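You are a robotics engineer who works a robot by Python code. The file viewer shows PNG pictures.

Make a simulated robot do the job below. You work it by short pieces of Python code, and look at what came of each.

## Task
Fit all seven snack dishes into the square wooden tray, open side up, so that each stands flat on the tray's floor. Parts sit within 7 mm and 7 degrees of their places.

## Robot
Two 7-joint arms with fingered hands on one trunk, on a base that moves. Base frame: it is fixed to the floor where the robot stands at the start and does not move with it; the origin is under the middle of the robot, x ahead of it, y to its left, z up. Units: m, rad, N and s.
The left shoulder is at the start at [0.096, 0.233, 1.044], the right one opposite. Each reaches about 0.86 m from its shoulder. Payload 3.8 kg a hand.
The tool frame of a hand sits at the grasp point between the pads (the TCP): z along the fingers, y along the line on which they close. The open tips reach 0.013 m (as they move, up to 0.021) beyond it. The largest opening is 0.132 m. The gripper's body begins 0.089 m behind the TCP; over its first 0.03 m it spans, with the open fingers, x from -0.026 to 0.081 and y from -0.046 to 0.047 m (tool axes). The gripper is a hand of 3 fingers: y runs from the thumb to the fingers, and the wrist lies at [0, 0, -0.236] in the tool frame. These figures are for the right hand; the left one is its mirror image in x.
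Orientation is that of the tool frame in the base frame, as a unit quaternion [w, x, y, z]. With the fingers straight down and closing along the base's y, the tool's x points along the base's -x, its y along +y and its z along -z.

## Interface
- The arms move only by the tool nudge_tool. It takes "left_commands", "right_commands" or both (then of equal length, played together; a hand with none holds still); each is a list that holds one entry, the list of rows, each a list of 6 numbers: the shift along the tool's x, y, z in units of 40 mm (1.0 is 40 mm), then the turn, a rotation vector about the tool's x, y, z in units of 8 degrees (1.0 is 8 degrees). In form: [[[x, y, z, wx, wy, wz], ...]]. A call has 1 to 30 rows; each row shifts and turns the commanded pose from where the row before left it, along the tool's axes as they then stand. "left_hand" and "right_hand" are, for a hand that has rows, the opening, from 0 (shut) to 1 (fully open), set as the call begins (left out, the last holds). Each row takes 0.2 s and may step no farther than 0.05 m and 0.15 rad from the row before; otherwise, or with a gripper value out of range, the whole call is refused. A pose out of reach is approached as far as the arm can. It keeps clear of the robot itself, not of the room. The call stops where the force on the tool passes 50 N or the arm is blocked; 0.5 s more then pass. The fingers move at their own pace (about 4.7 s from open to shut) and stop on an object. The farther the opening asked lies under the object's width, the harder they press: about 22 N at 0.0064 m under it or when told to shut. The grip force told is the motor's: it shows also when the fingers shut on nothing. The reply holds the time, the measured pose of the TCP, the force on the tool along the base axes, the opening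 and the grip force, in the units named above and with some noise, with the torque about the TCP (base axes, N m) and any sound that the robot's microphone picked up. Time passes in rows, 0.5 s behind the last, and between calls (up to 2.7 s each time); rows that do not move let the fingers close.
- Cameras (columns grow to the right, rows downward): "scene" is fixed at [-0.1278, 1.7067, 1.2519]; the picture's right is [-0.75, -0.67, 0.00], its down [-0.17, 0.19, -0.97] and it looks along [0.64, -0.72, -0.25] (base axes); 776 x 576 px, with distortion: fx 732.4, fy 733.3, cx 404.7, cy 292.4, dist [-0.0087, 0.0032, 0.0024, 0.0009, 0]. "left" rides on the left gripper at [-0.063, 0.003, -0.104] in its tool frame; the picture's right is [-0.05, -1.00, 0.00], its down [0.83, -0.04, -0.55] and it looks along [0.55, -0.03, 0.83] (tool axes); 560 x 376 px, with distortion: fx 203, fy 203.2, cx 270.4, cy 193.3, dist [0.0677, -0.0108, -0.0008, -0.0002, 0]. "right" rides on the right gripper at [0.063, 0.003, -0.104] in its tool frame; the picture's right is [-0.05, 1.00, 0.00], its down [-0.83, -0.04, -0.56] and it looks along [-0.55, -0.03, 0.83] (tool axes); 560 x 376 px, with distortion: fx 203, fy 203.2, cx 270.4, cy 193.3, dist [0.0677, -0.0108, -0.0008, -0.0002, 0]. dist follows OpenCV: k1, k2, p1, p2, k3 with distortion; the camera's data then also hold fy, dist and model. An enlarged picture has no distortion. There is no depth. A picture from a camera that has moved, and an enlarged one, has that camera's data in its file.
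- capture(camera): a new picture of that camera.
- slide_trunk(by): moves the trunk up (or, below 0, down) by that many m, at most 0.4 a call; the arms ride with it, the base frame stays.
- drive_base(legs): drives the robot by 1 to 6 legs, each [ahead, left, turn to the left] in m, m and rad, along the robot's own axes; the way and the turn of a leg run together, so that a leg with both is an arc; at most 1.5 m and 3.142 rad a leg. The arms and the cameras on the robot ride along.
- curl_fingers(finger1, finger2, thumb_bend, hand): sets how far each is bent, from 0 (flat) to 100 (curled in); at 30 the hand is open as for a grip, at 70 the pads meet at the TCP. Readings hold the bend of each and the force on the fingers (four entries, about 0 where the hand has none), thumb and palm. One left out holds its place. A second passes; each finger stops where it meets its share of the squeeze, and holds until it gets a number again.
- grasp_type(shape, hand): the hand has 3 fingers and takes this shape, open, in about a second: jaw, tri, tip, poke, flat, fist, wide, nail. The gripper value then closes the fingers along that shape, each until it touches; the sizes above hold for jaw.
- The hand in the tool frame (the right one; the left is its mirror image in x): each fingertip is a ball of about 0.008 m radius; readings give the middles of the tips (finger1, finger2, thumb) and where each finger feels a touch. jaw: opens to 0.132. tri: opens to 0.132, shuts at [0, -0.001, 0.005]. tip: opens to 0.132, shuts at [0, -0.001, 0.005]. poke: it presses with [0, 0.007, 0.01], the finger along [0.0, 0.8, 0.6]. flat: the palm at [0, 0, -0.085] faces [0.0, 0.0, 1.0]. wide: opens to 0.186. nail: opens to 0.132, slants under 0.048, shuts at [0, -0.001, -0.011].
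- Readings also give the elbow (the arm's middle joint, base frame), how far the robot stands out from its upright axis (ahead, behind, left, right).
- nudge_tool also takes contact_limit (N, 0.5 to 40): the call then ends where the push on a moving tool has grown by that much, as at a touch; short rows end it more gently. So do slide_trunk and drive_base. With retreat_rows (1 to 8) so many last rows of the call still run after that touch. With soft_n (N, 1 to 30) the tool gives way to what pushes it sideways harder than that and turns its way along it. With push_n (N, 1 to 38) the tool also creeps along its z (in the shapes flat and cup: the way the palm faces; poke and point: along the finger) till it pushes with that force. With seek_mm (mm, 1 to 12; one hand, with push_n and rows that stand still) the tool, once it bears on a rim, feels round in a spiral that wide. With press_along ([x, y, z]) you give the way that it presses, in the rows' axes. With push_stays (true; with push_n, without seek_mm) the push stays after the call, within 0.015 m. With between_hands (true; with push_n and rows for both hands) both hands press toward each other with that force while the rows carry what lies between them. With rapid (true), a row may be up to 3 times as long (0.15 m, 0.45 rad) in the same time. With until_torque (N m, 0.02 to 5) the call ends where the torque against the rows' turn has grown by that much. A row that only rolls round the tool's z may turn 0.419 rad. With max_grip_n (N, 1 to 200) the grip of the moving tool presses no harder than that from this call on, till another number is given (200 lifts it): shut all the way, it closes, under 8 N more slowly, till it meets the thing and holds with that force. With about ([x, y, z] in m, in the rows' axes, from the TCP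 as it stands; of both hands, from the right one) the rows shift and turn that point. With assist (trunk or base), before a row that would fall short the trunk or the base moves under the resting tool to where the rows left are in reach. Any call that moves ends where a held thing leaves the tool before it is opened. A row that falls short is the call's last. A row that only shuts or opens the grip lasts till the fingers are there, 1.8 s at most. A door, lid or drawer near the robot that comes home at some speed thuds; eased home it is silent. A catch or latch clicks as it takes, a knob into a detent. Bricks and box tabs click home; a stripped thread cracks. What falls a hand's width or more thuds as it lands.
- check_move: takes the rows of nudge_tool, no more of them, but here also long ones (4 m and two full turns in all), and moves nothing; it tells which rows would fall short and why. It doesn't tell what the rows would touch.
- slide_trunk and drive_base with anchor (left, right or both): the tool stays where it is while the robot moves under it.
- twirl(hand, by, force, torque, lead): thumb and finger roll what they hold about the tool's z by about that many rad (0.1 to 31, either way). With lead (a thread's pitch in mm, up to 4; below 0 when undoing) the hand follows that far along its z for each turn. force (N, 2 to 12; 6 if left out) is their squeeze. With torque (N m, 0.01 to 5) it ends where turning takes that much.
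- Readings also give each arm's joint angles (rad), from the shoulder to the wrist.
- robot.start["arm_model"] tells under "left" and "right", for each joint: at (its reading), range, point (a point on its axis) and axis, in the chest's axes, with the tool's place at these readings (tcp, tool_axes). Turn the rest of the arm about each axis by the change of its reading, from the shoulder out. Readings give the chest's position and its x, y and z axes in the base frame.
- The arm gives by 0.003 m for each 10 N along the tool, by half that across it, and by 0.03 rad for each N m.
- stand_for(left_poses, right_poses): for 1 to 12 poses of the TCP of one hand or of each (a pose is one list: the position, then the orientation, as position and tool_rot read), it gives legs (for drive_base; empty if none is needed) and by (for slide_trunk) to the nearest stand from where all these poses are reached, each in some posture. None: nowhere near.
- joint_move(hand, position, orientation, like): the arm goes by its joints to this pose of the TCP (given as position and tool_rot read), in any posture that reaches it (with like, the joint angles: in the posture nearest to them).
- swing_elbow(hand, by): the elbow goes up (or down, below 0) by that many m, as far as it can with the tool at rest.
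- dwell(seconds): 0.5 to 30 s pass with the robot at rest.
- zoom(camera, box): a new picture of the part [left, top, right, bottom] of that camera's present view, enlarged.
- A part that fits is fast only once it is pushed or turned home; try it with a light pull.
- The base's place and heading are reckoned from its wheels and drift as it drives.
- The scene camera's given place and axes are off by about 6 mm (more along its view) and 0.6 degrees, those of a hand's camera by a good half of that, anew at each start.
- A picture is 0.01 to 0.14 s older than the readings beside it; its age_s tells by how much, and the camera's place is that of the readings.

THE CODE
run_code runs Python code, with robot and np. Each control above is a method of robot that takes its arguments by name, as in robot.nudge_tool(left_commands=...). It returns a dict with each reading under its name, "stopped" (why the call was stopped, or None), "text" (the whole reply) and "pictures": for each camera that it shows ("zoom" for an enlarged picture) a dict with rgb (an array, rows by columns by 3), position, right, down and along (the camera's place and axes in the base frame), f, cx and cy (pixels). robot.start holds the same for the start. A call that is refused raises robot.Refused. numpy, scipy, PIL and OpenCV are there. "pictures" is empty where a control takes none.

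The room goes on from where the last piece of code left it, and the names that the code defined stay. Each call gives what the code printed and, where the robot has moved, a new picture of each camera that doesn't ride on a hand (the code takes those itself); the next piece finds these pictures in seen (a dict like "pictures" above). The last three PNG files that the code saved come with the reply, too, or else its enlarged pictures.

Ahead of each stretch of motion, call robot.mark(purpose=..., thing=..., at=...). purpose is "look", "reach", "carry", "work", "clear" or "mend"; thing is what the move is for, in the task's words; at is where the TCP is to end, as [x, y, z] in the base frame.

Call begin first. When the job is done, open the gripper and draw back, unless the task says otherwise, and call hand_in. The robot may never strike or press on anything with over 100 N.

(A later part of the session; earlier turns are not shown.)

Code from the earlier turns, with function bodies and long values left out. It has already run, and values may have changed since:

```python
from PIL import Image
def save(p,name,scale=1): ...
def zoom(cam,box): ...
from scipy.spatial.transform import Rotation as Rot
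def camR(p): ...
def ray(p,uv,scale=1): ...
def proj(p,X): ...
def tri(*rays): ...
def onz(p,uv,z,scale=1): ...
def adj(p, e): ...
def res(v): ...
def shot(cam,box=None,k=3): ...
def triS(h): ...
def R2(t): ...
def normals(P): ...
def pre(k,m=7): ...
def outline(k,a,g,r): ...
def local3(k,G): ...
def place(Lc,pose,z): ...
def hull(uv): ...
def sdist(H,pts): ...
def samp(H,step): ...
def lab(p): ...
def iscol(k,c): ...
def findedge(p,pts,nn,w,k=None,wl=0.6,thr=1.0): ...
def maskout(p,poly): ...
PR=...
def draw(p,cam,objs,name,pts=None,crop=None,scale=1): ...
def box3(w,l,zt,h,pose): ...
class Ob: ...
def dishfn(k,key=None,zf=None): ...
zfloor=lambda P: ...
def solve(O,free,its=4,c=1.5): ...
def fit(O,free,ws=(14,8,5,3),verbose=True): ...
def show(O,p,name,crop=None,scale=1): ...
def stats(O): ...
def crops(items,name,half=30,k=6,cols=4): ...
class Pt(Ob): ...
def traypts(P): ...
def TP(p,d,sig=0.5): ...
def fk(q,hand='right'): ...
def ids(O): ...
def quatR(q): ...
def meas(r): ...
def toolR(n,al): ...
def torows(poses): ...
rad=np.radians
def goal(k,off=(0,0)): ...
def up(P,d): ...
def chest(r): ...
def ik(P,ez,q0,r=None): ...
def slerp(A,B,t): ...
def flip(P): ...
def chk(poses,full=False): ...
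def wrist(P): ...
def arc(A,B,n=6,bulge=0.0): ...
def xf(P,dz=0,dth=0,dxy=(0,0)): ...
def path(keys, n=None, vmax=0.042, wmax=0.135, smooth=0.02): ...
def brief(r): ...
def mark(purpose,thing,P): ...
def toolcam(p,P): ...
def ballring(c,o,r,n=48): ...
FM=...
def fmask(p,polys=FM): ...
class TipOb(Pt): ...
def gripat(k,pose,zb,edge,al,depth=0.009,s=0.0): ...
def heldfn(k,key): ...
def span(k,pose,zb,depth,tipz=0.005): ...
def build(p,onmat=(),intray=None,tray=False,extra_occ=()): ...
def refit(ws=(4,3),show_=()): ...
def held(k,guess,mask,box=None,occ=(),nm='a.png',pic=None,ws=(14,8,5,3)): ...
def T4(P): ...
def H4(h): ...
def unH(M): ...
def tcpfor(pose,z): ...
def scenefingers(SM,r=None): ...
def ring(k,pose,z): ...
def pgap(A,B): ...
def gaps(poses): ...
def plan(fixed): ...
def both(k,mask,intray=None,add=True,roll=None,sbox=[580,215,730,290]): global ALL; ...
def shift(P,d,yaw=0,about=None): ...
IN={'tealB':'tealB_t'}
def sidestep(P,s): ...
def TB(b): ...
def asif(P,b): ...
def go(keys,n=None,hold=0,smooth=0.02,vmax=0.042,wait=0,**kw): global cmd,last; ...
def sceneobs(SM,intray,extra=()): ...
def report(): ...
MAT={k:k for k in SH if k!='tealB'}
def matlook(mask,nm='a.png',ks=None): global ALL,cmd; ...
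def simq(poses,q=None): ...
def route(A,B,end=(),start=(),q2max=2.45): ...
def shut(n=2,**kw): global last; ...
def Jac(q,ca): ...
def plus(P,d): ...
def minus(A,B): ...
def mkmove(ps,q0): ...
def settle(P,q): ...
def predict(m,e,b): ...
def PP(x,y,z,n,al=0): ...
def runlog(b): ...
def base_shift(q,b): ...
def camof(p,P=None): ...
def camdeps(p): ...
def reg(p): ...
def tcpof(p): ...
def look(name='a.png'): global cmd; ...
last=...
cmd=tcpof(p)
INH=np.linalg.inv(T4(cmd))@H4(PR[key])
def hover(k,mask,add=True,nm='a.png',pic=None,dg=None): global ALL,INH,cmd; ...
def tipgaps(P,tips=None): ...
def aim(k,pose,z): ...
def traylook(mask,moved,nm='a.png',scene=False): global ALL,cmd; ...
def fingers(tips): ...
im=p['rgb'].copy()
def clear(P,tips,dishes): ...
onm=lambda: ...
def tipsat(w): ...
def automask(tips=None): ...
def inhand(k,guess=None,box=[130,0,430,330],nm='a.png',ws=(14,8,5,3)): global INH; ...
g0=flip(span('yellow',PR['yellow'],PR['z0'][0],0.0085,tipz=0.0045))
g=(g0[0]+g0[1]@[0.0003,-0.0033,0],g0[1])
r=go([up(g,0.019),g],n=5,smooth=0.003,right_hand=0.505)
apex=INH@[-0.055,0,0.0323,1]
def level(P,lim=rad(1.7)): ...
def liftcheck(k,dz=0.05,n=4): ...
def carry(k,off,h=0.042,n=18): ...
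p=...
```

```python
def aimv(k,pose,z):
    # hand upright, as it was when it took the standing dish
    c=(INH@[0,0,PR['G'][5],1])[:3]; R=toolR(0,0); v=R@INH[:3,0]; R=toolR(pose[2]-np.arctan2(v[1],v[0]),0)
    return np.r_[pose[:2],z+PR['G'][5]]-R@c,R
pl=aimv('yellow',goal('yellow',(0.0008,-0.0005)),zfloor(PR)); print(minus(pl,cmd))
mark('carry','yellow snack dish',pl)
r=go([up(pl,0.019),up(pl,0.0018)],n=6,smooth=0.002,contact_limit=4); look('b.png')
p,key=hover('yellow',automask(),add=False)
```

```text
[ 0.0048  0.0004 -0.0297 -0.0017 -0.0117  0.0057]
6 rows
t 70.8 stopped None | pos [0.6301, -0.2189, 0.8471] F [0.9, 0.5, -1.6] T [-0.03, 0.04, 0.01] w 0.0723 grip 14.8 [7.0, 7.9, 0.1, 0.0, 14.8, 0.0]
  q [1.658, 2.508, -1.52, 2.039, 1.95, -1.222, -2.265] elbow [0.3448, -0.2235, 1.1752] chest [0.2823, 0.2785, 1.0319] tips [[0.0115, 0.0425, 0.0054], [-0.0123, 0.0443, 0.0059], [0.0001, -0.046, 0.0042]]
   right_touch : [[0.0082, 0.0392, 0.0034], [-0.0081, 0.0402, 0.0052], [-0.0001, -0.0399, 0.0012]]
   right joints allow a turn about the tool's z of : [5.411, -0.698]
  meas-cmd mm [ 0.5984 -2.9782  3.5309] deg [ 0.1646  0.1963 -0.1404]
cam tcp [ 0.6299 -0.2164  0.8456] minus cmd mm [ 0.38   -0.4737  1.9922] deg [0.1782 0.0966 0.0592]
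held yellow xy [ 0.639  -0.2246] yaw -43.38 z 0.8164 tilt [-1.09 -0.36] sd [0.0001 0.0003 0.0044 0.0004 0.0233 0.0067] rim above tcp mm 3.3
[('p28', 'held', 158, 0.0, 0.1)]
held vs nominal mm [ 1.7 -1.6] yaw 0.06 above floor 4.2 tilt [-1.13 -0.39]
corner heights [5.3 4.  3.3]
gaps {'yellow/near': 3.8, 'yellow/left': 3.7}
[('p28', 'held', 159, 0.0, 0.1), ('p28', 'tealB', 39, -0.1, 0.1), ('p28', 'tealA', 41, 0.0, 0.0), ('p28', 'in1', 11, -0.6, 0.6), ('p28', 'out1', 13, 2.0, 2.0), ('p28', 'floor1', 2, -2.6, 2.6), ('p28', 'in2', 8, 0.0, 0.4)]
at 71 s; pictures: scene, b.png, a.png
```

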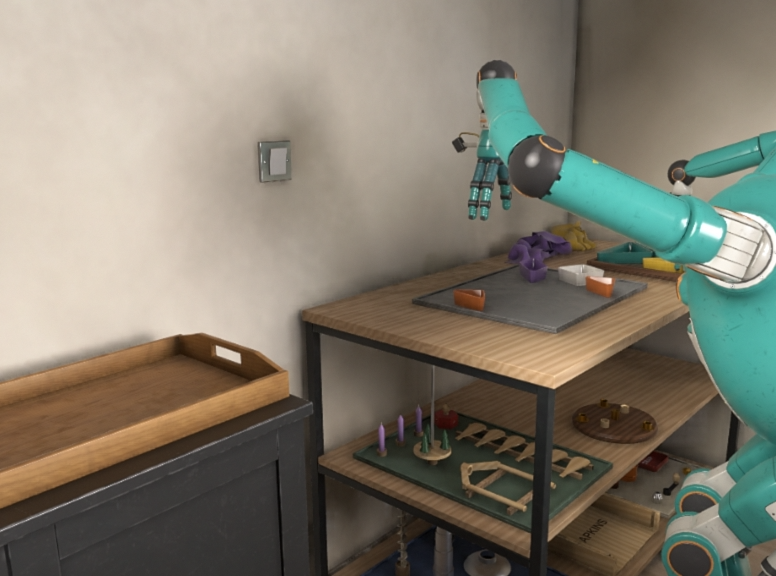

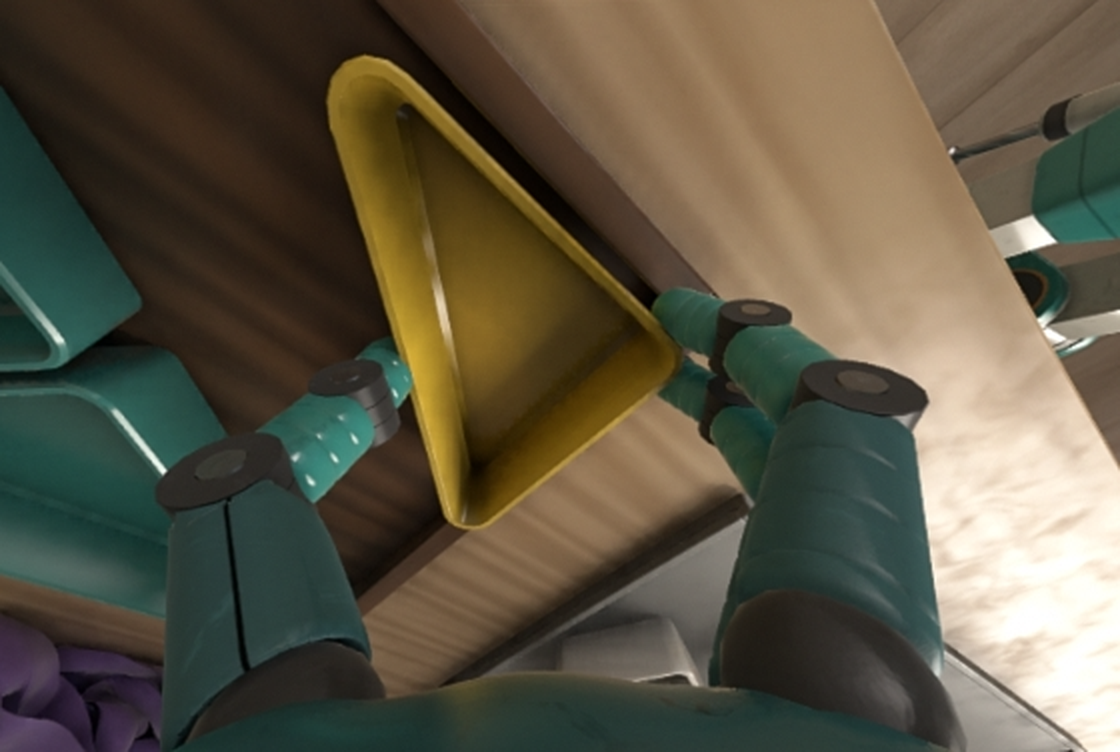

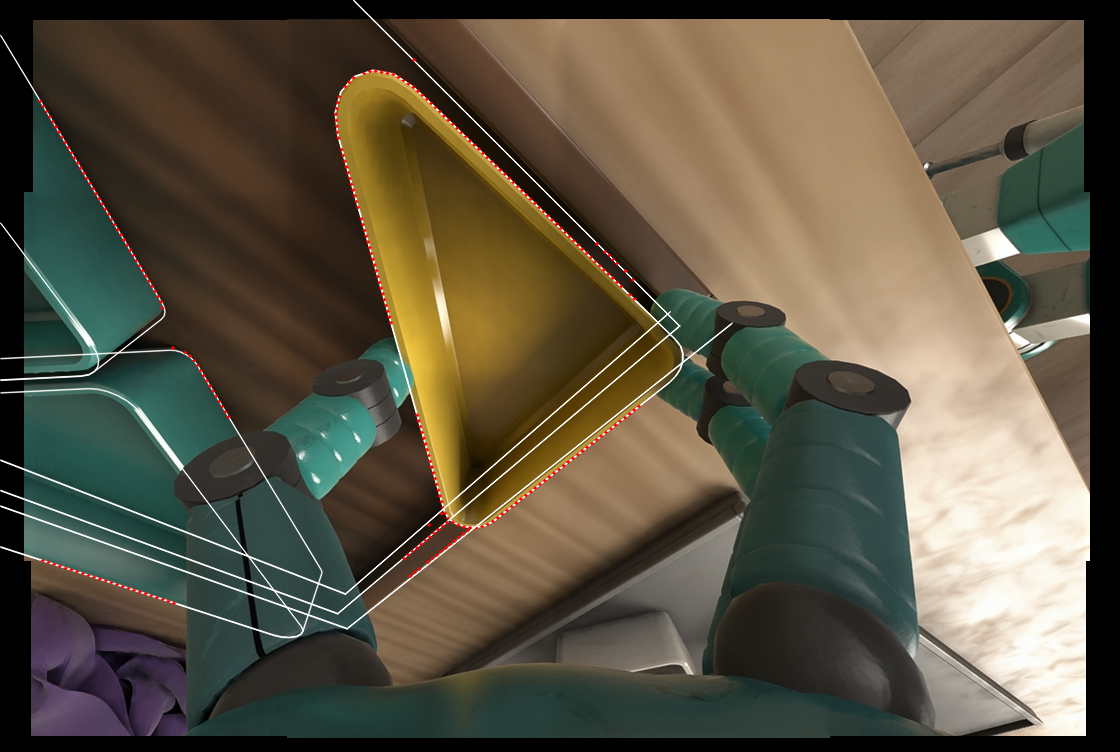

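```python
pl=aimv('yellow',goal('yellow',(-0.0014,0.0014)),zfloor(PR)); print(minus(pl,cmd))
r=go([up(pl,0.0018),up(pl,-0.0008)],n=3,hold=2,smooth=0.0005,contact_limit=6); look('b.png')
p,key=hover('yellow',automask(),add=False)
def rimpose(h): c=H4(h)@[0,0,PR['G'][5],1]; return np.array([c[0],c[1],h[2]])
print(R2(-PR['tray'][2])@(rimpose(PR[key])-goal('yellow'))[:2])
save(zoom('scene',[580,225,700,300]),'c.png',1.5)
```

```text
[-0.003   0.0023 -0.0043 -0.0031 -0.0013 -0.0011]
5 rows
t 72.0 stopped None | pos [0.6286, -0.2174, 0.8422] F [0.2, 0.0, 2.8] T [0.05, 0.06, 0.0] w 0.0722 grip 15.0 [7.0, 7.8, 0.0, 0.1, 15.0, 0.1]
  q [1.656, 2.513, -1.532, 2.053, 1.943, -1.206, -2.262] elbow [0.3449, -0.223, 1.1778] chest [0.2821, 0.2786, 1.0319] tips [[0.0115, 0.0425, 0.0054], [-0.0123, 0.0443, 0.0059], [0.0001, -0.046, 0.0042]]
   left_mean force : [0.45, 0.4, 0.27]
   right_mean force : [-0.32, -0.15, 1.56]
   right_touch : [[0.0077, 0.0387, 0.004], [-0.0078, 0.0397, 0.0045], [-0.0004, -0.04, 0.0008]]
   right joints allow a turn about the tool's z of : [5.411, -0.698]
  meas-cmd mm [ 1.3696 -3.3604  1.215 ] deg [ 0.2103  0.0913 -0.2469]
cam tcp [ 0.628  -0.215   0.8412] minus cmd mm [ 0.7824 -1.0085  0.1727] deg [0.1504 0.0738 0.0642]
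held yellow xy [ 0.6371 -0.2232] yaw -43.36 z 0.8123 tilt [-1.03 -0.34] sd [0.0001 0.0003 0.0044 0.0004 0.023  0.0067] rim above tcp mm 3.6
[('p29', 'held', 157, 0.0, 0.1)]
held vs nominal mm [-0.   0.5] yaw 0.08 above floor -0.3 tilt [-1.02 -0.37]
corner heights [ 0.7 -0.5 -1.2]
gaps {'yellow/near': 2.1, 'yellow/left': 1.6}
[('p29', 'held', 156, 0.0, 0.1), ('p29', 'tealB', 40, -0.2, 0.2), ('p29', 'tealA', 42, -0.1, 0.1), ('p29', 'in1', 11, -0.9, 0.9), ('p29', 'out1', 6, 2.0, 2.0), ('p29', 'in2', 63, -0.1, 0.2)]
[-0.0002  0.0011]
at 72 s; pictures: scene, b.png, a.png, c.png
```

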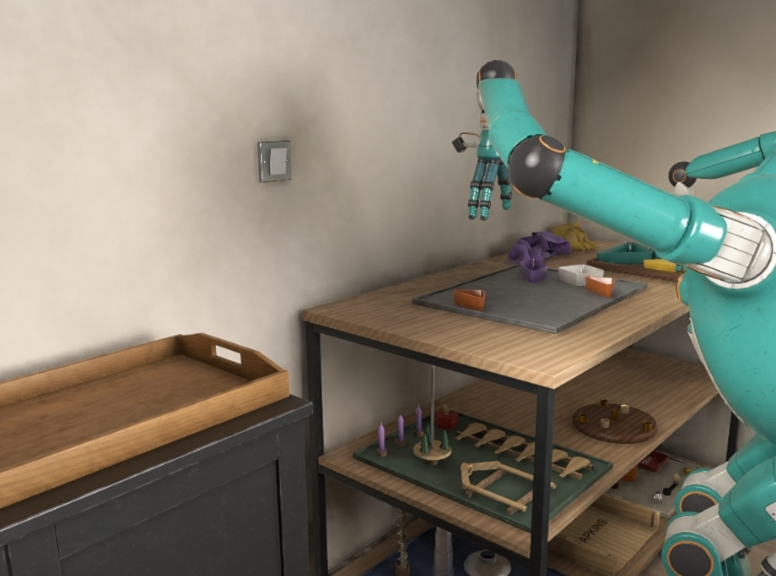

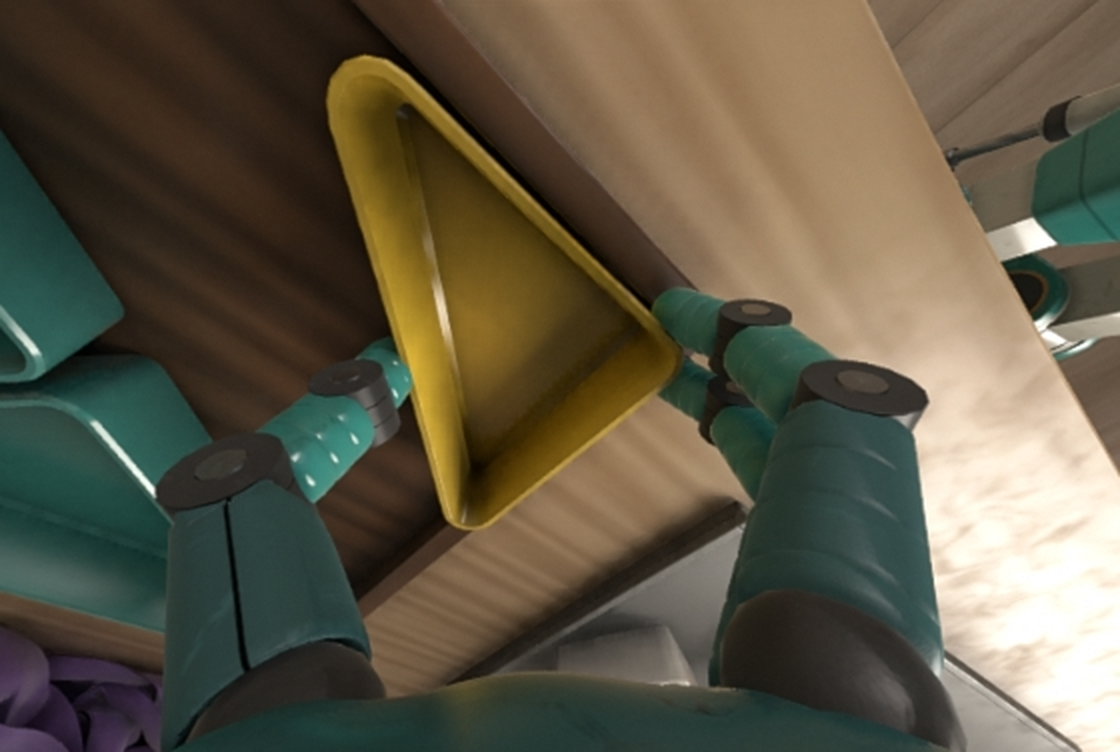

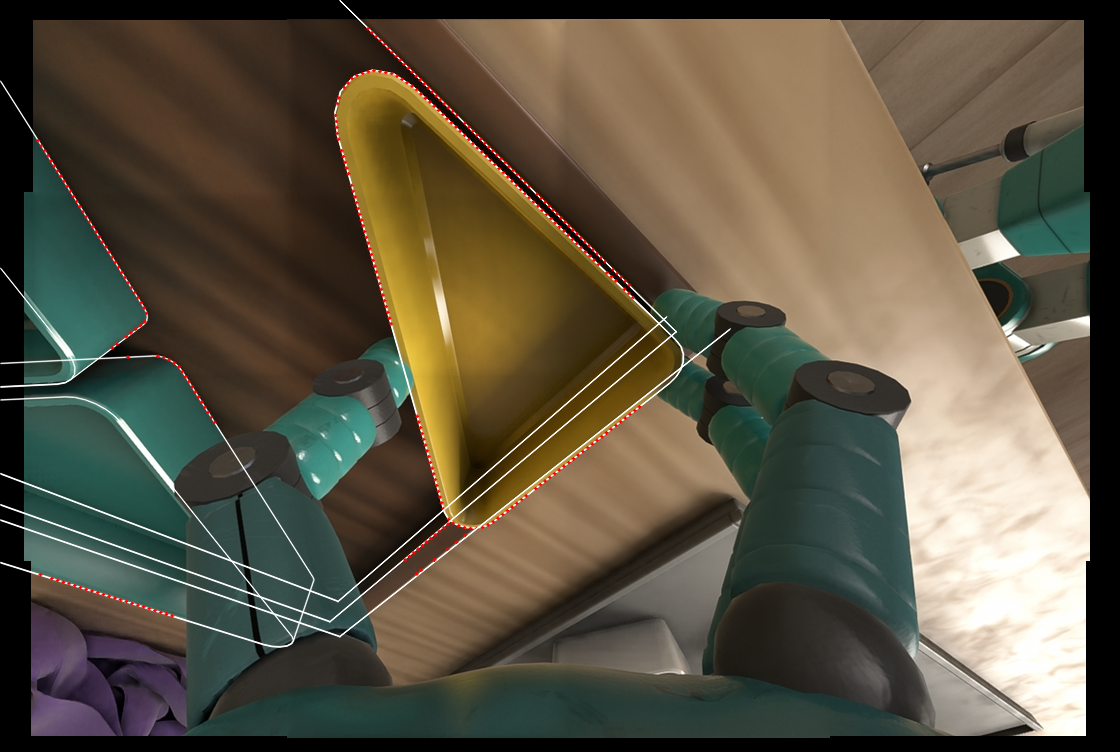

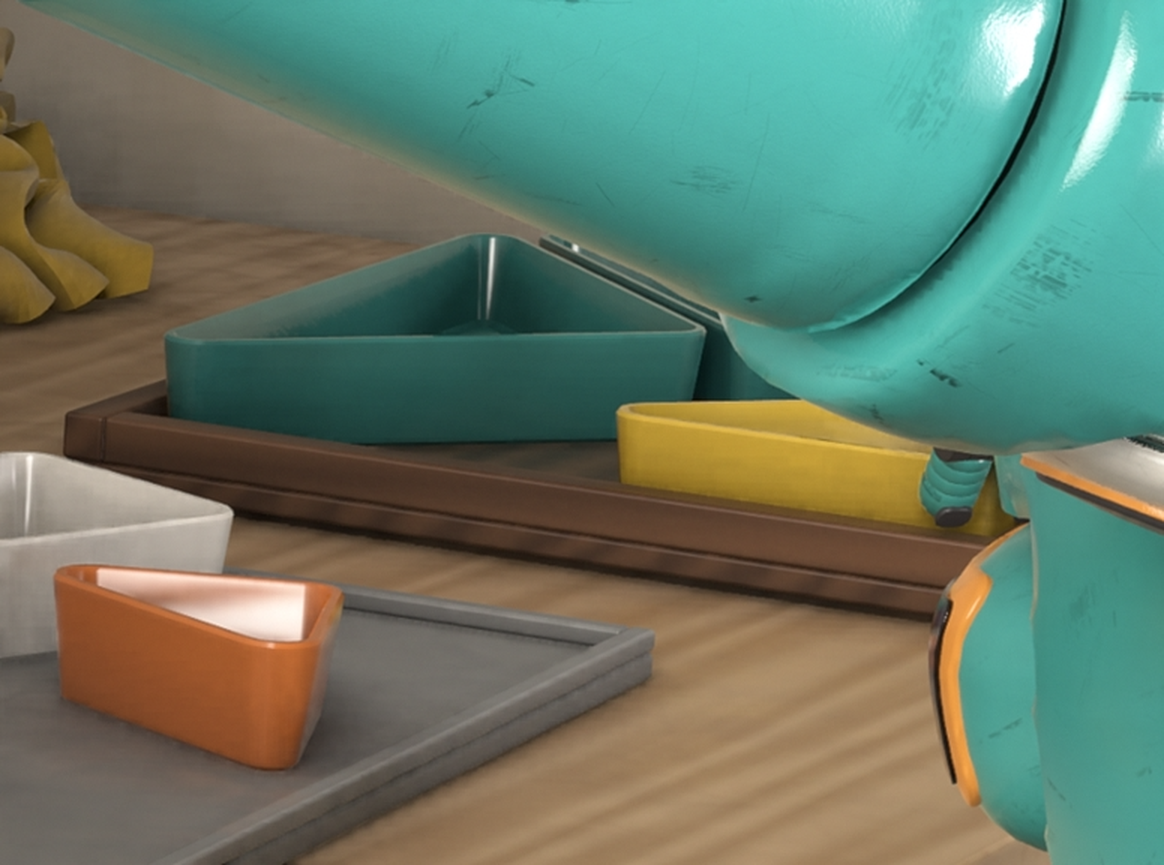

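```python
def placed(k,key):
    PR[k+'_t']=rimpose(PR[key]); IN[k]=k+'_t'
placed('yellow',key)
A=shift(cmd,[0.003,0,0.033]); mark('clear','yellow snack dish',A)
print(simq(path([cmd,A],3))[-1])
r=go([A],n=3,wait=2,right_hand=0.52); look('b.png')
p=traylook(automask(),['yellow'])
GO=plan({k:PR[v] for k,v in IN.items()})
ont=lambda:{k:(PR[v],zfloor(PR)) for k,v in IN.items()}
for s_ in (0.012,0.014,0.016):
    P=sidestep(span('purple',GO['purple'],zfloor(PR),0.0085,tipz=0.0048),s_); print(s_,clear(P,tipsat(0.058),ont()),clear(P,tipsat(0.072),ont()))
g=sidestep(span('purple',PR['purple'],PR['z0'][0],0.0085,tipz=0.0048),0.014); print(clear(g,tipsat(0.08),onm()))
ks=route(up(cmd,.008),up(g,.047),[up(g,.047),up(g,0.03)])
print(chk([cmd]+ks+[g]))
if r['stopped'] is None:
    mark('reach','purple snack dish',g)
    r=go(ks,smooth=0.015,right_hand=0.435); look('b.png'); p=matlook(automask(),nm='c.png',ks=['purple','B2']); print(minus(g,cmd))
```

```text
[ 1.6651  2.527  -1.4371  2.0264  1.9858 -1.307  -2.2682]
6 rows
t 75.4 stopped None | pos [0.6317, -0.2172, 0.8736] F [0.4, 0.6, 0.1] T [0.05, -0.02, 0.04] w 0.0951 grip 0.0 [0.0, 0.0, 0.0, 0.1, 0.1, 0.0]
  q [1.658, 2.527, -1.438, 2.018, 1.99, -1.302, -2.276] elbow [0.3436, -0.2239, 1.1783] chest [0.2821, 0.2785, 1.0319] tips [[0.0118, 0.0561, 0.0051], [-0.012, 0.0558, 0.0062], [-0.0004, -0.0571, 0.0043]]
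   right joints allow a turn about the tool's z of : [5.236, -0.698]
  meas-cmd mm [ 0.2397 -2.9847 -0.6369] deg [-0.0636 -0.0084 -0.3205]
cam tcp [ 0.6307 -0.215   0.8729] minus cmd mm [-0.7409 -0.7464 -1.3003] deg [ 0.0264 -0.037  -0.0148]
G [0.0649 0.0013 0.0107 0.0051 0.007  0.0324] +- [0.0002 0.0001 0.0001 0.0001 0.0002 0.0001]
z0 [0.8093] +- [0.001]
Eright [-0.0002  0.0024 -0.0041 -0.0007  0.0047  0.0086] +- [0.0003 0.0006 0.0009 0.0006 0.0007 0.0009]
tray [ 0.7265 -0.3073  0.0268] +- [0.0003 0.0003 0.0013]
T [0.2568 0.2825 0.8247 0.0122 0.0208] +- [0.0003 0.0004 0.001  0.0002 0.0005]
B2 [-0.0008 -0.0006  0.0041] +- [0.0004 0.0006 0.0009]
p30 [-0.0006  0.0009 -0.0003 -0.0003 -0.0004 -0.0003] +- [0.0003 0.0004 0.0003 0.0007 0.0007 0.0008]
[('p30', 'tealB', 32, -0.1, 0.1), ('p30', 'tealA', 50, 0.1, 0.1), ('p30', 'yellow', 164, 0.1, 0.1), ('p30', 'in1', 21, -0.6, 0.6), ('p30', 'out1', 20, 1.9, 1.9), ('p30', 'floor1', 17, -0.8, 0.8)]
tealB off mm [ 0.8 -0.3] deg -0.01
tealA off mm [-1.2 -1.2] deg 0.07
yellow off mm [-1.2  0.4] deg 0.24
{'tealB/far': 1.3, 'tealB/tealA': 4.5, 'tealA/right': 0.9, 'yellow/near': 0.8, 'yellow/left': 1.6}
offsets {'orangeA': [0.9, 0.8], 'orangeB': [-0.5, 0.4], 'white': [0.3, 0.5], 'purple': [-0.9, -0.3]}
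gaps {'tealB/far': 1.3, 'tealB/tealA': 4.5, 'tealB/orangeA': 3.3, 'tealB/white': 3.6, 'tealA/right': 0.9, 'tealA/orangeB': 3.2, 'tealA/purple': 3.1, 'yellow/near': 0.8, 'yellow/left': 1.6, 'yellow/white': 3.6, 'yellow/purple': 3.0, 'orangeA/left': 1.4, 'orangeA/white': 3.3, 'orangeB/white': 3.2, 'orangeB/purple': 2.9, 'white/left': 6.7, 'purple/near': 1.3}
0.012 [{}, {'tealA': 3.5}, {}] [{}, {'tealA': 0.8}, {}]
0.014 [{}, {'tealA': 4.6}, {}] [{}, {'tealA': 2.0}, {}]
0.016 [{}, {'tealA': 5.7}, {}] [{}, {'tealA': 3.2}, {}]
[{'purple': 11.1}, {'purple': 11.1}, {'purple': 12.3}]
curve 0 0 q min [ 1.56  1.34 -1.44  1.39  1.61 -1.74 -2.28] max [ 1.81  2.53 -0.97  2.03  1.99 -1.3  -0.11]
every row is in reach
16 rows
t 78.8 stopped None | pos [0.896, 0.0606, 0.8692] F [0.7, 0.3, -0.5] T [0.0, -0.03, 0.03] w 0.0801 grip 0.0 [0.0, 0.0, 0.0, 0.0, 0.1, 0.0]
  q [1.84, 1.356, -1.061, 1.389, 1.63, -1.719, -0.112] elbow [0.657, -0.1126, 1.0583] chest [0.2837, 0.2787, 1.0279] tips [[0.0122, 0.048, 0.0056], [-0.0121, 0.0476, 0.0056], [0.0005, -0.0481, 0.0032]]
   right joints allow a turn about the tool's z of : [3.142, -2.793]
  meas-cmd mm [ 0.9795 -2.1255  1.1731] deg [-0.1477 -0.0667 -0.4417]
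cam tcp [0.8949 0.0633 0.8686] minus cmd mm [-0.1069  0.55    0.5654] deg [ 0.0108 -0.1272 -0.1901]
G [0.0649 0.0012 0.0108 0.0051 0.007  0.0324] +- [0.0002 0.0001 0.0001 0.0001 0.0002 0.0001]
z0 [0.8092] +- [0.001]
Eright [-0.0001  0.0025 -0.004  -0.0005  0.0046  0.0089] +- [0.0002 0.0006 0.0009 0.0005 0.0007 0.0008]
tray [ 0.7264 -0.3074  0.0267] +- [0.0003 0.0003 0.0012]
T [0.2569 0.2827 0.8247 0.0122 0.0207] +- [0.0003 0.0003 0.001  0.0002 0.0005]
p31 [ 0.0003 -0.0001 -0.      0.0001  0.     -0.    ] +- [0.0003 0.0003 0.0003 0.0008 0.0008 0.0007]
purple [0.9053 0.0531 0.8472] +- [0.0004 0.0004 0.0019]
B2 [-0.0007 -0.0007  0.0045] +- [0.0003 0.0006 0.0008]
[('p31', 'white', 95, -0.1, 0.1), ('p31', 'purple', 144, 0.2, 0.2)]
[-0.0002 -0.0009 -0.0305 -0.0002  0.0022  0.0029]
at 79 s; pictures: scene, a.png, b.png, c.png
```

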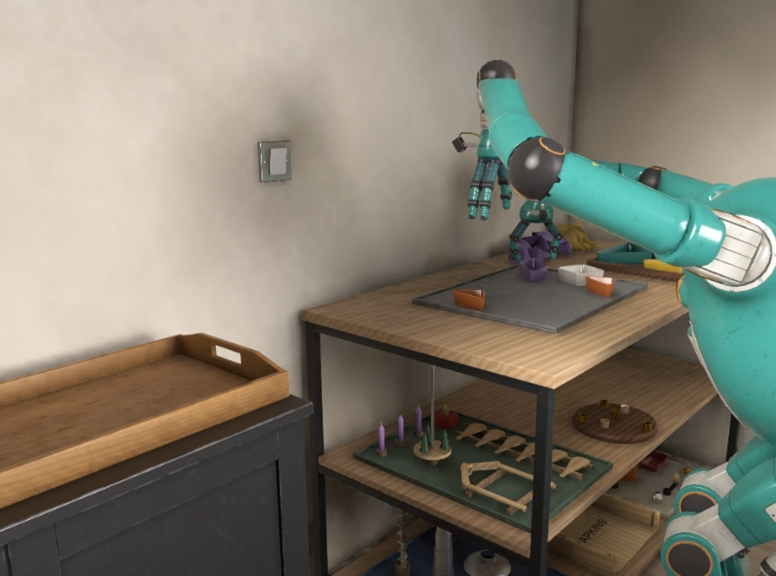

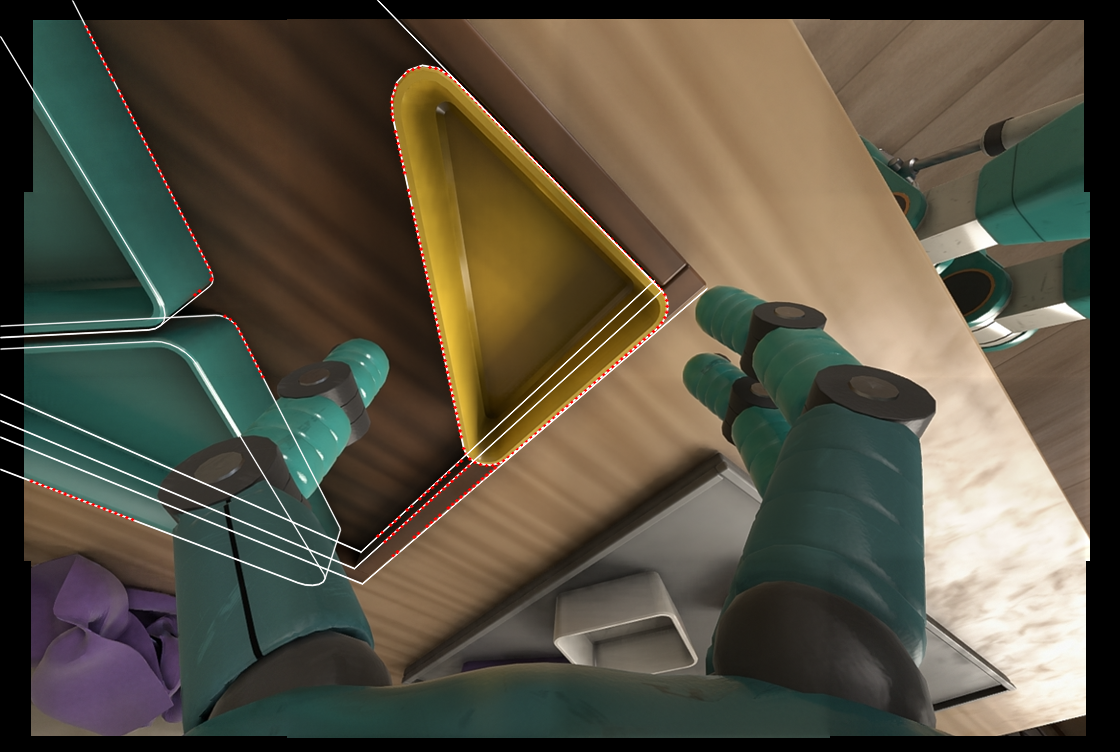

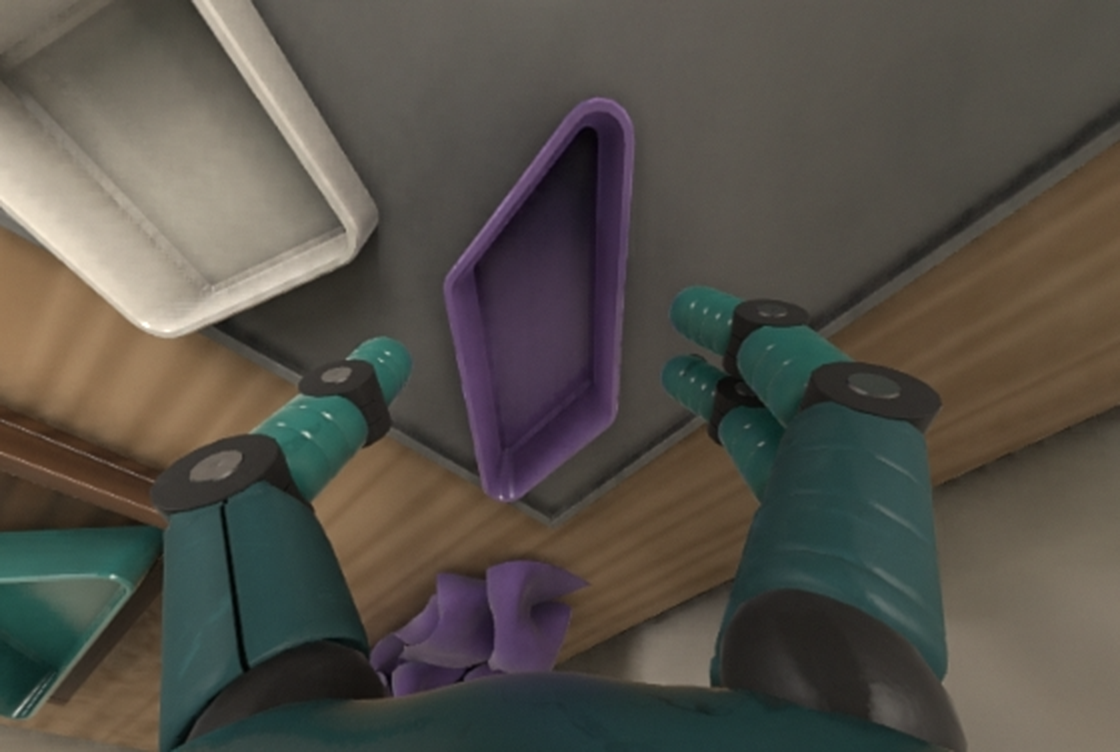

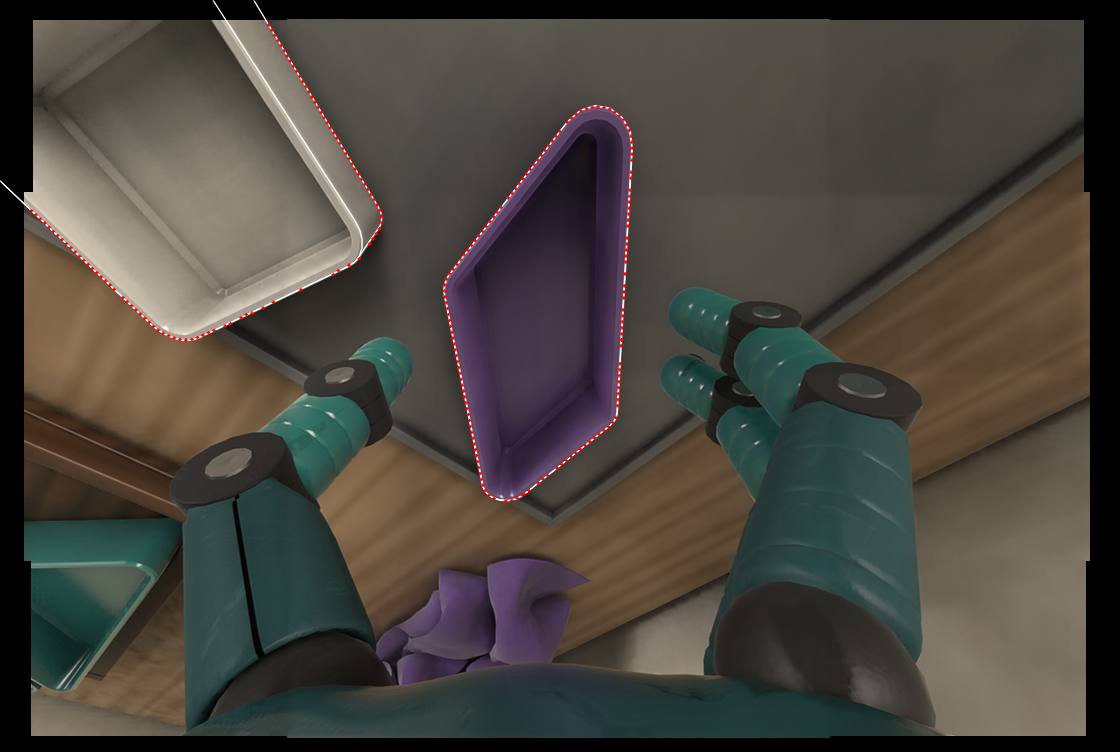

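```python
g=sidestep(span('purple',PR['purple'],PR['z0'][0],0.0088,tipz=0.0048),0.0145)
mark('reach','purple snack dish',g)
r=go([g],n=4,right_hand=0.41); look('b.png')
assert r['stopped'] is None and np.linalg.norm(r['right_wrist_force'])<3
shut(max_grip_n=200); look('b.png'); inhand('purple',np.r_[PR['purple'],PR['z0'][0],0,0])
assert 0.05<last['right_width']<0.066 and min(last['right_finger forces'][:2])>4
MAT.pop('purple'); aim0=aim; aim=aimv
mark('carry','purple snack dish',aim('purple',goal('purple'),zfloor(PR)))
if liftcheck('purple'):
    carry('purple',(0.0003,0.0009),h=0.043,n=15)
    p,key=hover('purple',automask())
```

```text
4 rows
t 80.1 stopped None | pos [0.8951, 0.0609, 0.8363] F [-0.4, -0.3, 0.0] T [-0.03, 0.03, 0.02] w 0.076 grip 0.0 [0.0, 0.0, 0.1, 0.1, 0.0, 0.0]
  q [1.775, 1.354, -1.065, 1.41, 1.613, -1.653, -0.108] elbow [0.6559, -0.1161, 1.0474] chest [0.2838, 0.2788, 1.0279] tips [[0.0117, 0.0467, 0.0052], [-0.0118, 0.046, 0.005], [0.0001, -0.0476, 0.0038]]
   right joints allow a turn about the tool's z of : [2.967, -2.793]
  meas-cmd mm [ 0.449  -1.9827 -1.3409] deg [-0.1477 -0.0666 -0.3799]
cam tcp [0.8953 0.063  0.8371] minus cmd mm [ 0.615   0.1528 -0.5134] deg [ 0.0314 -0.0652  0.0744]
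t 81.6 stopped None | pos [0.8954, 0.059, 0.8362] F [-0.5, 0.1, 0.1] T [0.03, -0.01, 0.02] w 0.0546 grip 22.3 [10.3, 10.4, 0.1, 0.0, 20.5, 0.0]
  q [1.775, 1.354, -1.065, 1.412, 1.613, -1.653, -0.108] elbow [0.6559, -0.1161, 1.0474] chest [0.2839, 0.2788, 1.0279] tips [[0.0124, 0.0361, 0.005], [-0.0119, 0.0357, 0.0051], [0.0003, -0.036, 0.0036]]
   left_mean force : [-0.31, 0.21, -0.05]
   right_mean force : [-0.3, 0.12, 0.01]
   right_touch : [[0.0119, 0.0311, 0.0056], [-0.0123, 0.0317, 0.0051], [-0.0002, -0.0303, 0.0027]]
   right joints allow a turn about the tool's z of : [2.967, -2.793]
cam tcp [0.8953 0.0621 0.8361] minus cmd mm [ 0.0577 -0.886  -0.9975] deg [-0.0835 -0.0485 -0.0435]
held purple xy [0.906  0.0524] yaw 48.47 z 0.8097 tilt [ 0.03 -0.3 ] sd [0.0004 0.0002 0.0032 0.0005 0.0091 0.0139] rim above tcp mm 6.0
[('p32', 'held', 133, 0.1, 0.2)]
rim centre in tool [-0.0143 -0.0004 -0.006 ]
5 rows
t 82.9 stopped None | pos [0.8945, 0.0593, 0.888] F [-0.3, 0.2, -2.0] T [-0.01, -0.02, 0.01] w 0.0546 grip 21.9 [11.2, 11.0, 0.0, 0.0, 22.0, 0.0]
  q [1.861, 1.353, -1.031, 1.37, 1.628, -1.773, -0.12] elbow [0.6598, -0.1104, 1.0642] chest [0.2839, 0.2788, 1.0279] tips [[0.0124, 0.0361, 0.005], [-0.0119, 0.0357, 0.0051], [0.0003, -0.036, 0.0036]]
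   right_touch : [[0.0121, 0.0311, 0.0043], [-0.0121, 0.0307, 0.0059], [0.0001, -0.0301, 0.0025]]
   right joints allow a turn about the tool's z of : [3.142, -2.793]
  meas-cmd mm [-0.8237 -2.8496  1.87  ] deg [-0.1213  0.3017 -0.2633]
cam tcp [0.8957 0.0622 0.8877] minus cmd mm [0.4046 0.0436 1.5527] deg [-0.1452  0.3288  0.0032]
held purple xy [0.9062 0.0527] yaw 48.45 z 0.8608 tilt [ 0.91 -0.02] sd [0.0004 0.0003 0.0033 0.0005 0.0132 0.0143] rim above tcp mm 5.6
[('p33', 'held', 122, 0.0, 0.1)]
rim centre in tool [-0.0144 -0.0006 -0.0056]
slip mm [-0.0555 -0.1734  0.1946] deg [-0.7973  0.6395  0.0264]
curve 0 0 q min [ 1.58  1.35 -1.53  1.37  1.63 -1.77 -0.3 ] max [ 1.86  2.49 -0.99  1.79  2.08 -1.33  0.02]
every row is in reach [ 1.61  2.46 -1.64  1.67  2.07 -1.2  -0.29]
16 rows
t 86.6 stopped None | pos [0.6303, -0.3302, 0.8793] F [-0.4, -0.1, -2.0] T [0.02, 0.02, -0.02] w 0.0546 grip 21.6 [11.3, 10.9, 0.1, 0.1, 22.0, 0.1]
  q [1.625, 2.489, -1.543, 1.623, 2.068, -1.337, -0.304] elbow [0.3564, -0.2251, 1.171] chest [0.284, 0.2787, 1.0276] tips [[0.0124, 0.0361, 0.005], [-0.0119, 0.0357, 0.0051], [0.0003, -0.036, 0.0036]]
   right_touch : [[0.012, 0.0313, 0.0038], [-0.0117, 0.0307, 0.0053], [-0.0002, -0.0298, 0.003]]
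   right joints allow a turn about the tool's z of : [3.665, -2.793]
  meas-cmd mm [-0.1402 -3.0934 -2.9989] deg [-0.0845  0.2417 -0.1222]
cam tcp [ 0.63   -0.3287  0.8783] minus cmd mm [-0.4786 -1.5934 -3.9527] deg [-0.1284  0.211   0.177 ]
held purple xy [ 0.6303 -0.343 ] yaw 1.69 z 0.8513 tilt [ 0.03 -0.63] sd [0.0004 0.0003 0.0032 0.0005 0.0101 0.0136] rim above tcp mm 5.4
[('p34', 'held', 132, 0.0, 0.2)]
G [0.065  0.0013 0.0108 0.0051 0.007  0.0325] +- [0.0002 0.0001 0.0001 0.0001 0.0002 0.0001]
z0 [0.8092] +- [0.001]
Eright [ 0.0002  0.0028 -0.0041 -0.0004  0.0044  0.009 ] +- [0.0002 0.0006 0.0009 0.0005 0.0006 0.0008]
tray [ 0.7266 -0.3077  0.0264] +- [0.0003 0.0003 0.0012]
T [0.2572 0.2828 0.8248 0.0123 0.0207] +- [0.0003 0.0003 0.0011 0.0002 0.0005]
B2 [-0.0006 -0.0012  0.0051] +- [0.0003 0.0005 0.0008]
p34 [ 0.0007  0.0002 -0.0001  0.0001  0.0004 -0.0001] +- [0.0003 0.0003 0.0003 0.0008 0.0007 0.0007]
held vs nominal mm [ 1.8 -0.8] yaw 0.22 above floor 39.0 tilt [ 0.08 -0.72]
corner heights [39.3 39.4 38.7 38.6]
gaps {'purple/near': 3.9, 'purple/tealA': 0.7, 'purple/yellow': 5.2}
[('p34', 'held', 133, 0.0, 0.2), ('p34', 'tealB', 80, -0.0, 0.0), ('p34', 'tealA', 27, -0.0, 0.6), ('p34', 'yellow', 69, -0.3, 0.4), ('p34', 'out2', 41, 0.4, 0.4), ('p34', 'floor2', 9, -1.8, 1.8)]
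at 87 s; pictures: scene, b.png, a.png
```

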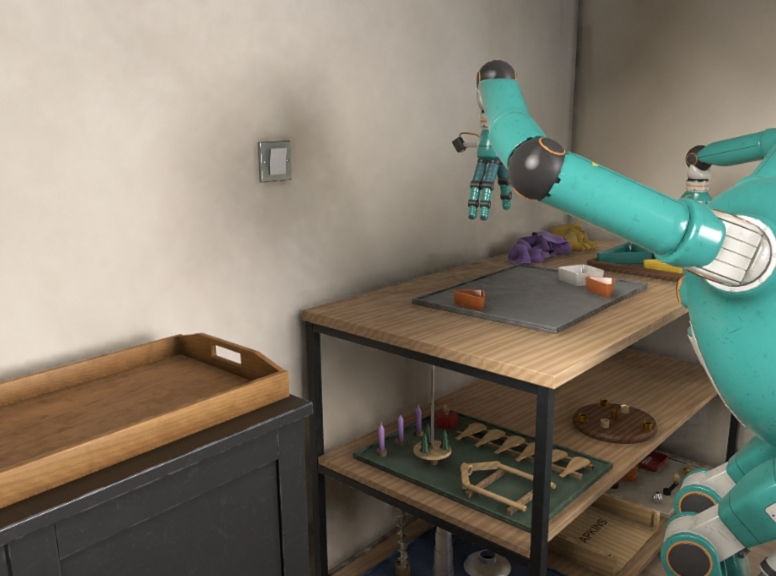

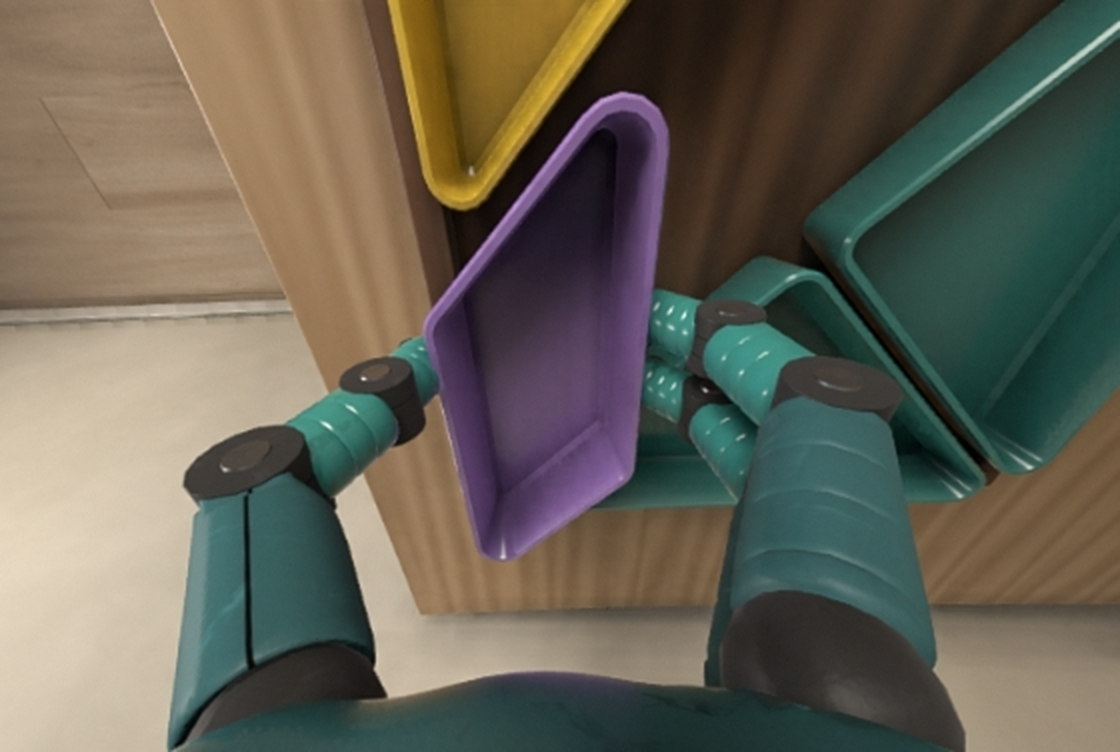

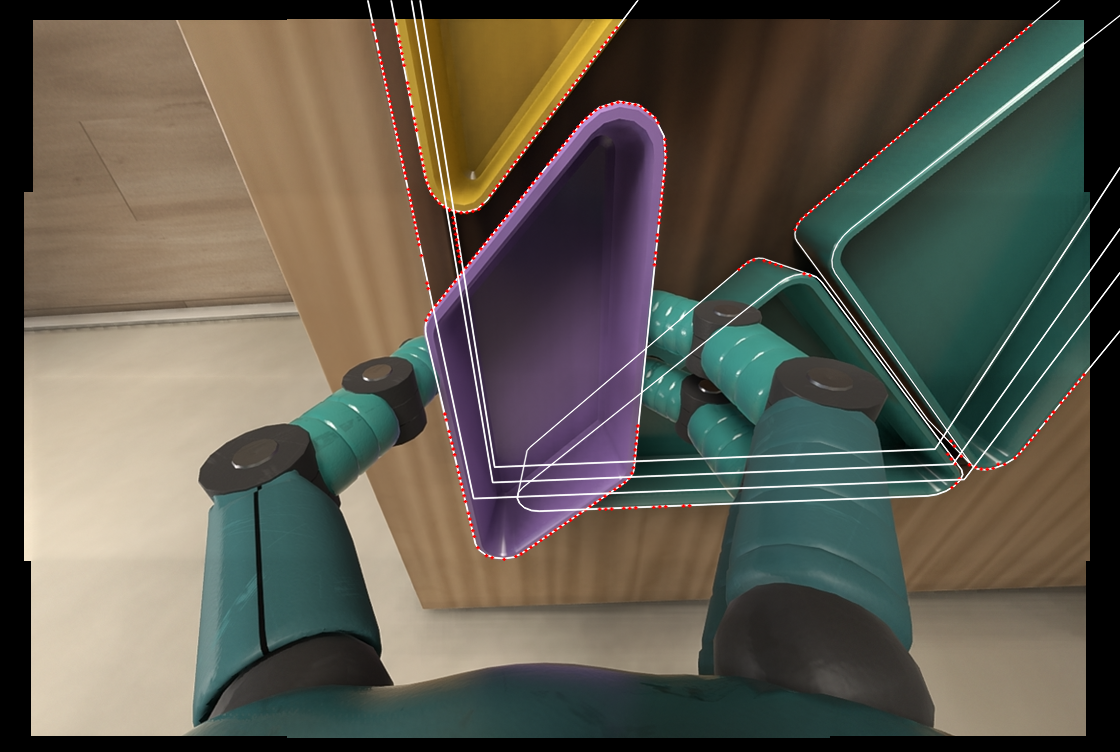

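```python
GO=plan({k:PR[v] for k,v in IN.items()})
def off(k,pose): return R2(-PR['tray'][2])@(pose[:2]-goal(k)[:2])
pl=aimv('purple',goal('purple',off('purple',GO['purple'])+[0.0005,0.0005]),zfloor(PR)); print(minus(pl,cmd),clear(pl,last['right_fingertips'],ont()),clear(pl,tipsat(.068),ont()))
mark('carry','purple snack dish',pl)
r=go([up(pl,0.035),up(pl,0.0015)],n=7,smooth=0.002,contact_limit=4); look('b.png')
p,key=hover('purple',automask(),add=False); print(off('purple',rimpose(PR[key])))
```

```text
offsets {'orangeA': [0.8, 0.9], 'orangeB': [-0.6, 0.4], 'white': [0.2, 0.6], 'purple': [-0.9, -0.3]}
gaps {'tealB/far': 1.5, 'tealB/tealA': 4.5, 'tealB/orangeA': 3.3, 'tealB/white': 3.5, 'tealA/right': 0.8, 'tealA/orangeB': 3.2, 'tealA/purple': 3.0, 'yellow/near': 1.4, 'yellow/left': 1.1, 'yellow/white': 3.6, 'yellow/purple': 3.0, 'orangeA/left': 1.4, 'orangeA/white': 3.3, 'orangeB/white': 3.2, 'orangeB/purple': 2.9, 'white/left': 6.7, 'purple/near': 1.3}
[-0.0018  0.001  -0.039   0.0022 -0.0034 -0.0039] [{}, {'tealA': 4.9}, {}] [{}, {'tealA': 2.3}, {}]
7 rows
t 89.0 stopped None | pos [0.6272, -0.3288, 0.8427] F [0.6, 0.3, -2.2] T [0.03, -0.04, 0.0] w 0.0546 grip 21.5 [11.2, 10.9, 0.0, 0.0, 22.1, 0.0]
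  q [1.634, 2.473, -1.644, 1.663, 2.063, -1.223, -0.293] elbow [0.3573, -0.2291, 1.1678] chest [0.284, 0.2787, 1.0276] tips [[0.0124, 0.0361, 0.005], [-0.0119, 0.0357, 0.0051], [0.0003, -0.036, 0.0036]]
   right_touch : [[0.0123, 0.0305, 0.0034], [-0.0127, 0.0309, 0.0052], [0.0007, -0.03, 0.0026]]
   right joints allow a turn about the tool's z of : [3.665, -2.793]
  meas-cmd mm [-2.155  -0.802   1.6794] deg [ 0.2466 -0.2395 -0.5347]
cam tcp [ 0.627  -0.3276  0.841 ] minus cmd mm [-2.3637  0.352  -0.0079] deg [ 0.1677 -0.1611 -0.2119]
held purple xy [ 0.6272 -0.3418] yaw 1.37 z 0.8146 tilt [ 0.87 -0.48] sd [0.0004 0.0002 0.0031 0.0004 0.0089 0.0126] rim above tcp mm 6.1
[('p35', 'held', 134, 0.0, 0.1)]
held vs nominal mm [-1.4  1.3] yaw -0.14 above floor 2.3 tilt [ 0.88 -0.5 ]
corner heights [2.1 3.6 2.5 0.9]
gaps {'purple/near': 0.7, 'purple/tealA': 4.5, 'purple/yellow': 1.6}
[('p35', 'held', 136, 0.0, 0.1), ('p35', 'tealB', 53, 0.3, 0.3), ('p35', 'tealA', 39, 0.6, 0.6), ('p35', 'yellow', 79, -0.1, 0.3), ('p35', 'out2', 63, -0.1, 0.2), ('p35', 'floor2', 2, -2.4, 2.4)]
[-0.0017  0.0008]
at 89 s; pictures: scene, b.png, a.png
```

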